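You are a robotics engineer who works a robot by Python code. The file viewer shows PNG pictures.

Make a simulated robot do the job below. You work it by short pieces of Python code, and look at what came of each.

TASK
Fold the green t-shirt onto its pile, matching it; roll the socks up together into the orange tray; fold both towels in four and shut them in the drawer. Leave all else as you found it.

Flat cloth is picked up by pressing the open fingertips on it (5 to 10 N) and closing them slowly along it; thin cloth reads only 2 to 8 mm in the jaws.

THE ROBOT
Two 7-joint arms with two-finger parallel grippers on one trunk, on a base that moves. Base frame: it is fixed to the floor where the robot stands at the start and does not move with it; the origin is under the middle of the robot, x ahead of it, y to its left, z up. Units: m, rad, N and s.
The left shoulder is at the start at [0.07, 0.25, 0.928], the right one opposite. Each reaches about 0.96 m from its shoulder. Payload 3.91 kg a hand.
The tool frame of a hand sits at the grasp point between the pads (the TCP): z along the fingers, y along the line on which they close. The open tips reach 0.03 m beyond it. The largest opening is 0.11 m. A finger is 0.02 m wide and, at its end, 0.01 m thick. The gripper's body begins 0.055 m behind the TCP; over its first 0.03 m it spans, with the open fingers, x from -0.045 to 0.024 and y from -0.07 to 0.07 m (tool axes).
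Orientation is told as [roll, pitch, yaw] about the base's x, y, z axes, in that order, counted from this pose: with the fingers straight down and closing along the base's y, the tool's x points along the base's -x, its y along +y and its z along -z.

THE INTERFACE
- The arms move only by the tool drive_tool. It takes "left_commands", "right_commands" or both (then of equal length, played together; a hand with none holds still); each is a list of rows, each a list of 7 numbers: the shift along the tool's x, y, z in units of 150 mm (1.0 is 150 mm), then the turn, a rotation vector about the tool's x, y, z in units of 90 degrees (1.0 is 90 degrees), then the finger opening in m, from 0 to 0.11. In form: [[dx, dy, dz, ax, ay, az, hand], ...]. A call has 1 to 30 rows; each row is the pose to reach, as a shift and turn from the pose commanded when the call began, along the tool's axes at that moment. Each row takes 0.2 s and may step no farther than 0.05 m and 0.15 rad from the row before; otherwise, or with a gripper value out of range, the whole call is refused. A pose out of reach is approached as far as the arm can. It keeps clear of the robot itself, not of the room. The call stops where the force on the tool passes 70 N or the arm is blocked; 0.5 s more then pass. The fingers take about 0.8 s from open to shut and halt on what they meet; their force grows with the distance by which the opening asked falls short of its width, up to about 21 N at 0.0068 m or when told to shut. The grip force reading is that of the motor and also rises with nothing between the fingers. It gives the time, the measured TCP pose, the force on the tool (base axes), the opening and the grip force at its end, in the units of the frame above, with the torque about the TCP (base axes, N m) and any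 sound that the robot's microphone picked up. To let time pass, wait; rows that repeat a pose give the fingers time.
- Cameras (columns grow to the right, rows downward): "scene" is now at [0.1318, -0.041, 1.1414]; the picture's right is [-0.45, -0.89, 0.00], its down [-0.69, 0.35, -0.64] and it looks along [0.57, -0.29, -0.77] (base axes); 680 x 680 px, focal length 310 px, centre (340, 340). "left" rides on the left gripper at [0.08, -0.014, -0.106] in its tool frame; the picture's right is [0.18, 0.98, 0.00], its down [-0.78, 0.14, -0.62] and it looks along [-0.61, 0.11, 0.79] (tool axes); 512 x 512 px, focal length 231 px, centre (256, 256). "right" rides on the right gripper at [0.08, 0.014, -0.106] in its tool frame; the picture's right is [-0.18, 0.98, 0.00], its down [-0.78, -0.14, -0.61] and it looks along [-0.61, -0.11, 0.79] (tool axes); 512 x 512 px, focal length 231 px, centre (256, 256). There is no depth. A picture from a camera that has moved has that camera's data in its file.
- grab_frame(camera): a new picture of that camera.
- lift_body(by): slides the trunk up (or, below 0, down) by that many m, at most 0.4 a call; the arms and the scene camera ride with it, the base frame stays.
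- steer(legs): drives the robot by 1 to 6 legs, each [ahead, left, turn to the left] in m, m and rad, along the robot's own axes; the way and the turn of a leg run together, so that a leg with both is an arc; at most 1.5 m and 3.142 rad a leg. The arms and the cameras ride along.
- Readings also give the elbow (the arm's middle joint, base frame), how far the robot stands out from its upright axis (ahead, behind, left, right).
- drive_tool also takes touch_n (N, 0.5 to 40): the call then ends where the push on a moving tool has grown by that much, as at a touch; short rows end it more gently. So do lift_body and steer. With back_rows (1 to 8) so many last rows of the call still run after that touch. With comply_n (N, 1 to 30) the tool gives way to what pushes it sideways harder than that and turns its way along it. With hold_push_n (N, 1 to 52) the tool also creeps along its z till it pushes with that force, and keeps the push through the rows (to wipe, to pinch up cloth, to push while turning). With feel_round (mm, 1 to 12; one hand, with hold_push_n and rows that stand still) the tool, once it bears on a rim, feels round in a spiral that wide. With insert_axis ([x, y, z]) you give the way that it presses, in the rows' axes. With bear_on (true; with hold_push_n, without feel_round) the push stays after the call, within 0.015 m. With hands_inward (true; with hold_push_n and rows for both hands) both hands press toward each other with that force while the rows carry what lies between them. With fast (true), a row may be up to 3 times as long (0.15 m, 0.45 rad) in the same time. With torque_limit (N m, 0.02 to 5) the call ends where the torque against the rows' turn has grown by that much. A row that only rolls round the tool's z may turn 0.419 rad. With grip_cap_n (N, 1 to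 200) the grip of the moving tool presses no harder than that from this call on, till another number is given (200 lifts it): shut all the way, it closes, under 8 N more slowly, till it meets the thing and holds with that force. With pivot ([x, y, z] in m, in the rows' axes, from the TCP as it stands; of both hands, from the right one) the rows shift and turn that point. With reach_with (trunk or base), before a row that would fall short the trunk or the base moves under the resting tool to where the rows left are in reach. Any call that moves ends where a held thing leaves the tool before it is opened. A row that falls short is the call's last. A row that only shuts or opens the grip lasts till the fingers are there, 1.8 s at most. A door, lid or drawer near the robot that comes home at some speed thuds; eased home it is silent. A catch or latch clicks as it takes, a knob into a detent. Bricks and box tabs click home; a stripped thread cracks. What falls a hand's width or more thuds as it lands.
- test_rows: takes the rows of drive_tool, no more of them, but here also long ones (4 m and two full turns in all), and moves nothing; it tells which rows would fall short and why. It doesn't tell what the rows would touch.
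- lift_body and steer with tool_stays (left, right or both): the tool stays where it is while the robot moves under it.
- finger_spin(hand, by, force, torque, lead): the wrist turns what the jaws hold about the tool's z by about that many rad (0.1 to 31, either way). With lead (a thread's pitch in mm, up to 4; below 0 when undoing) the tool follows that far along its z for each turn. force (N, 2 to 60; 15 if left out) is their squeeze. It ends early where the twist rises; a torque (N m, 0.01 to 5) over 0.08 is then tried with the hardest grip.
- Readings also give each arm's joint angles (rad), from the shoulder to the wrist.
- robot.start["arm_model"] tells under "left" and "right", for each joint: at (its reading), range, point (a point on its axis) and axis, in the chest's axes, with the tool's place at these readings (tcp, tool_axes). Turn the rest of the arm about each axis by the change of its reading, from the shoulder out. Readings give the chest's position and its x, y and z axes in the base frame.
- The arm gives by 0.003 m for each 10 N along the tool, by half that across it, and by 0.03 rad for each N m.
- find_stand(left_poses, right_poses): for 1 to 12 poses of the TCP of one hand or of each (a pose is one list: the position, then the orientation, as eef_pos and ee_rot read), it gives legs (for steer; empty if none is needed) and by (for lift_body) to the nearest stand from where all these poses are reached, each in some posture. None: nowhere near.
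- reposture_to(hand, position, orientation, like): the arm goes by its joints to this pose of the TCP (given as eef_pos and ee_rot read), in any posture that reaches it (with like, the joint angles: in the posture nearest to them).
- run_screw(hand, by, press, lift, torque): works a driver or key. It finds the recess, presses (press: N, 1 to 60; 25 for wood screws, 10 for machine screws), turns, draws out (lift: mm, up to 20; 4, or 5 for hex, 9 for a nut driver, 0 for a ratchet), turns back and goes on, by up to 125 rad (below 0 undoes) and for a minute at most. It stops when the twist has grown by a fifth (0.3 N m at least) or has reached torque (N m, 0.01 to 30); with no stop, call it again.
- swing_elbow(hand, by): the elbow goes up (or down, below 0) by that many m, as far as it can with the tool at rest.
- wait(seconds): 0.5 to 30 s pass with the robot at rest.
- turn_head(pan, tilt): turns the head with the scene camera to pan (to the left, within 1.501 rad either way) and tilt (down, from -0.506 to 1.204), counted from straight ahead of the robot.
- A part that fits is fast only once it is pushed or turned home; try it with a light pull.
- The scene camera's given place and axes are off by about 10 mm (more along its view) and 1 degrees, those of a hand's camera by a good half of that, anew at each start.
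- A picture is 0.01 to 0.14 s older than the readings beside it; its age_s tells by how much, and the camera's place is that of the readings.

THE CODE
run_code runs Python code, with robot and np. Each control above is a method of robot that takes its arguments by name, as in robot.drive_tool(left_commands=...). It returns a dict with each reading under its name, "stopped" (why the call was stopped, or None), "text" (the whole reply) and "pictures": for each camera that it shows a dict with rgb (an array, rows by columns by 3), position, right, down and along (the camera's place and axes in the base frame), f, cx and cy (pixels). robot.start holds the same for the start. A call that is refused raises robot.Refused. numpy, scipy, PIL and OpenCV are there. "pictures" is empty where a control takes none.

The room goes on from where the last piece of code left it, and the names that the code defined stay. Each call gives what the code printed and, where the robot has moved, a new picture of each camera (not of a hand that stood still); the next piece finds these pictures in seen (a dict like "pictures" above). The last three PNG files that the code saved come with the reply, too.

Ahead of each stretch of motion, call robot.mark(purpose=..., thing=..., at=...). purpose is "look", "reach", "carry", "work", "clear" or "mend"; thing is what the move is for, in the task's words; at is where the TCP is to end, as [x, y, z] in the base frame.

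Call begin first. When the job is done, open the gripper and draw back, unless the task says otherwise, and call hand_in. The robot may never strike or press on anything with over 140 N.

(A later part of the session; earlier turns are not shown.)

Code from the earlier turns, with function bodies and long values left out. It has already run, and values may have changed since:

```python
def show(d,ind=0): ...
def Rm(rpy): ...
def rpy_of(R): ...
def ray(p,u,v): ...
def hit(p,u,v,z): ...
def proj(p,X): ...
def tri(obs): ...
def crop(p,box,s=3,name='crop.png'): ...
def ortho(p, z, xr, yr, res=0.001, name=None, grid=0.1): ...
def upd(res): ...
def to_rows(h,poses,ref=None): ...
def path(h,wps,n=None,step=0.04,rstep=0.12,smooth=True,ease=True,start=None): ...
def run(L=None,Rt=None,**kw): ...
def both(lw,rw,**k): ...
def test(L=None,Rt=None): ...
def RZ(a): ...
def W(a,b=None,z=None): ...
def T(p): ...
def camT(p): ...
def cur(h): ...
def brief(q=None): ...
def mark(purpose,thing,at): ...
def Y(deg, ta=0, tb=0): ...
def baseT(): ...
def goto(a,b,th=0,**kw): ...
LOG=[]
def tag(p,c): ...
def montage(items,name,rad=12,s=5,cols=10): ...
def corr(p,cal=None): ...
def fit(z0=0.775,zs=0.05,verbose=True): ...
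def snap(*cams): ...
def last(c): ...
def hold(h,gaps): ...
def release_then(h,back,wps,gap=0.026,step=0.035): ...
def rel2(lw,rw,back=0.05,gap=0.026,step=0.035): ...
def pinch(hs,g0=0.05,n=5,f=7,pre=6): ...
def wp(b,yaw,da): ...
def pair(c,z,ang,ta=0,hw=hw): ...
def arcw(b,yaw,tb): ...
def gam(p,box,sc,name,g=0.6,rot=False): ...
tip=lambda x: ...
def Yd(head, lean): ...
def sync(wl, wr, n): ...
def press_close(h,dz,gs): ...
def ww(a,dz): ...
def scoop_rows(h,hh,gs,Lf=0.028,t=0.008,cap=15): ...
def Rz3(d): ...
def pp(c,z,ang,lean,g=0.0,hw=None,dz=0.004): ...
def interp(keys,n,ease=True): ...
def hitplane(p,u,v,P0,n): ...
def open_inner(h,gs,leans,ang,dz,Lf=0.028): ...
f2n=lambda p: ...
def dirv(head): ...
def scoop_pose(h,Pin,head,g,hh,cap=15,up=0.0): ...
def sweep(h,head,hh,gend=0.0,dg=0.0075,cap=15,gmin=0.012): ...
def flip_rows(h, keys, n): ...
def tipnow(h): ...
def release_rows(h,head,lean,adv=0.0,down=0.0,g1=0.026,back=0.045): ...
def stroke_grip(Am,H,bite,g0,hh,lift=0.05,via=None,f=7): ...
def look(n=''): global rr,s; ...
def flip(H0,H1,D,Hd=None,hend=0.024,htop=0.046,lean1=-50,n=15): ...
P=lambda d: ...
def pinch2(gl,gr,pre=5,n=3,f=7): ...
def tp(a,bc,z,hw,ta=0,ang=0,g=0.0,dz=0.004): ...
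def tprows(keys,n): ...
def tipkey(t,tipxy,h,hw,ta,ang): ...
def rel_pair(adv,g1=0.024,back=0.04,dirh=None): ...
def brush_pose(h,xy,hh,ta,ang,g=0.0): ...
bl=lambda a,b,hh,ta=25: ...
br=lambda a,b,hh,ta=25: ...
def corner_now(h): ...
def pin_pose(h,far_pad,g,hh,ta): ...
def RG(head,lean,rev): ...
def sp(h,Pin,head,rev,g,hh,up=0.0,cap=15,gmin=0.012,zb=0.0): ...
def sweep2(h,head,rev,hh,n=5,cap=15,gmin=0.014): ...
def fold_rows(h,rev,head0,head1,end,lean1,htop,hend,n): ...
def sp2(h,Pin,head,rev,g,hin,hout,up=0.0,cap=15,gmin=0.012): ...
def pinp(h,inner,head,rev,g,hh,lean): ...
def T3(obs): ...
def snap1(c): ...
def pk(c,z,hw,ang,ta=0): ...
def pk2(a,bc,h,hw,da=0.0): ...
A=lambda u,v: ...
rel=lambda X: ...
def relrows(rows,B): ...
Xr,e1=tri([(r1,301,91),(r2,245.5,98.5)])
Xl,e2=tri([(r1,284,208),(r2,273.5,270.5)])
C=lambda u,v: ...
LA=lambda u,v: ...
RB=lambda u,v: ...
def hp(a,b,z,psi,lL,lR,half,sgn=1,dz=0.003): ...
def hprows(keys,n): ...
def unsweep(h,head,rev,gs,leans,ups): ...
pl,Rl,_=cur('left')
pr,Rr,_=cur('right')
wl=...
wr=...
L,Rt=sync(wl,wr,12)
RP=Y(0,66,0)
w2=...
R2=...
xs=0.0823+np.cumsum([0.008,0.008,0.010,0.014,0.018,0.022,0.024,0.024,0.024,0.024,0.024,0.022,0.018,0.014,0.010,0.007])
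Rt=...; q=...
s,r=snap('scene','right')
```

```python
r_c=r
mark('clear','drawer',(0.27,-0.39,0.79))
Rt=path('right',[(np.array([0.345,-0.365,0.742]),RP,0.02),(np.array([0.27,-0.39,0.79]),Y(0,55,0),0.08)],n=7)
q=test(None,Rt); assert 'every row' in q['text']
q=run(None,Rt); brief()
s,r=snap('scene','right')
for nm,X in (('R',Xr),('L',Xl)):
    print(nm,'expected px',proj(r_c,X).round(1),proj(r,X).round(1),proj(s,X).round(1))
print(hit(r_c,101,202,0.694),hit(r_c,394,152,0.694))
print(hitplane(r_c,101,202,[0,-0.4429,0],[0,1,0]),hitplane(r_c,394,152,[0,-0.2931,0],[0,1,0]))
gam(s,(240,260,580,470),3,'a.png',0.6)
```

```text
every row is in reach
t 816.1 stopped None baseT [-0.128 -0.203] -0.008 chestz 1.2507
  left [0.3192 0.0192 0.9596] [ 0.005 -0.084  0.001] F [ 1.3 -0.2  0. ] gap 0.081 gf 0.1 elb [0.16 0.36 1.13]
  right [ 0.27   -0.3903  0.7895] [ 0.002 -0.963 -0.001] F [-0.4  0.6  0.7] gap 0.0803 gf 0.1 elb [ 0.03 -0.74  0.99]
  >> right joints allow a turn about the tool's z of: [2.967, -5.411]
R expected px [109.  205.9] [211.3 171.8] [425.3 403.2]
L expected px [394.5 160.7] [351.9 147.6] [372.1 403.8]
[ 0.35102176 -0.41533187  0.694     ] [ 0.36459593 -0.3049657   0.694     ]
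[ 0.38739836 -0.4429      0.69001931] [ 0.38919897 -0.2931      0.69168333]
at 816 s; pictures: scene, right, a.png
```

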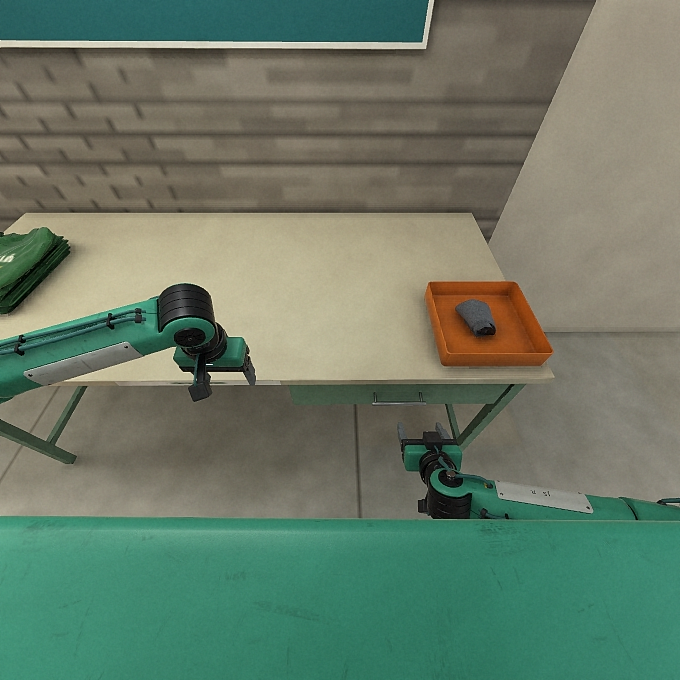

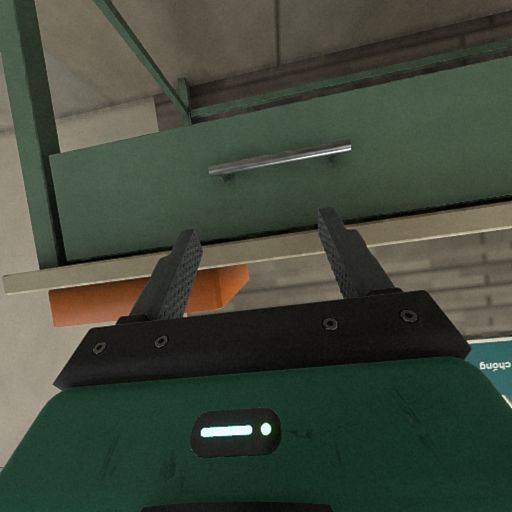

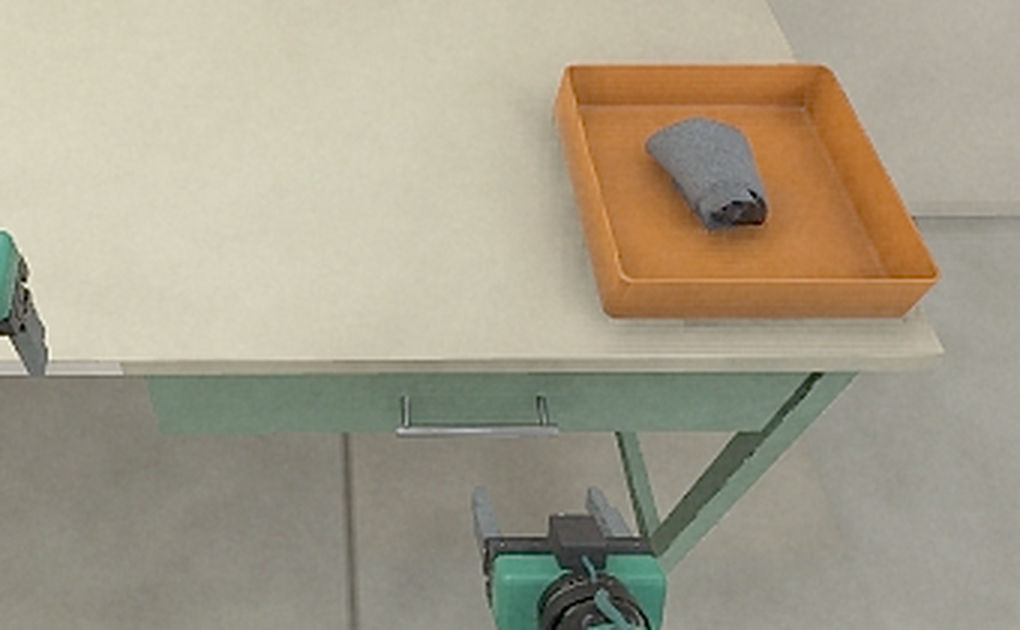

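```python
sc=[p for p in LOG if p['rgb'].shape[0]==680 and p['position'][1]>0.05]
gam(sc[-1],(0,240,180,400),5,'a.png',0.6)
gam(s,(420,275,560,375),6,'b.png',0.6)
brief()
```

```text
t 816.1 stopped None baseT [-0.128 -0.203] -0.008 chestz 1.2507
  left [0.3192 0.0192 0.9596] [ 0.005 -0.084  0.001] F [ 1.3 -0.2  0. ] gap 0.081 gf 0.1 elb [0.16 0.36 1.13]
  right [ 0.27   -0.3903  0.7895] [ 0.002 -0.963 -0.001] F [-0.4  0.6  0.7] gap 0.0803 gf 0.1 elb [ 0.03 -0.74  0.99]
  >> right joints allow a turn about the tool's z of: [2.967, -5.411]
at 816 s; pictures: a.png, b.png
```

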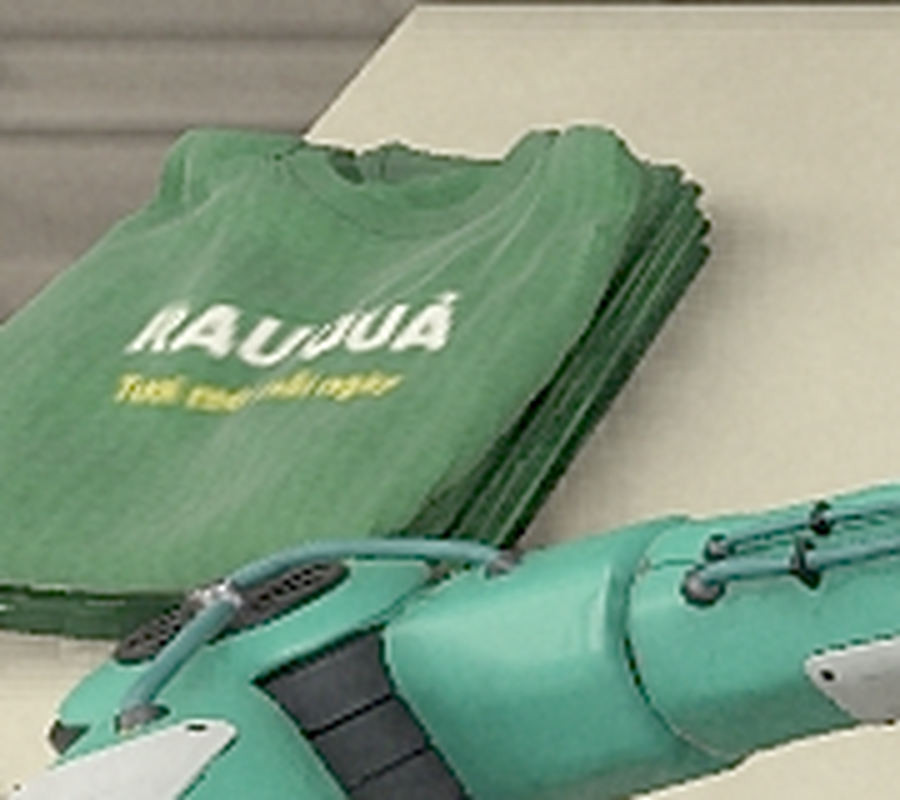

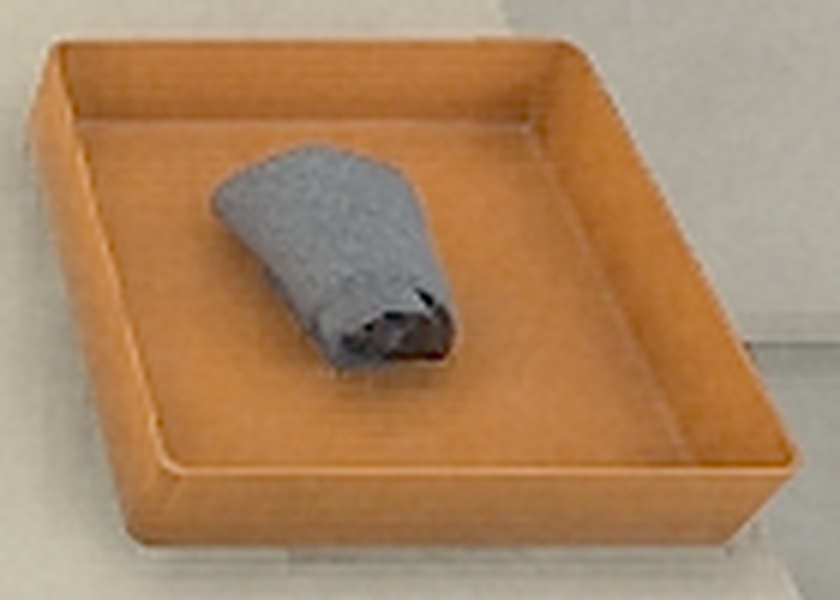

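Request:
hand_in()

```text
Handed in.
```

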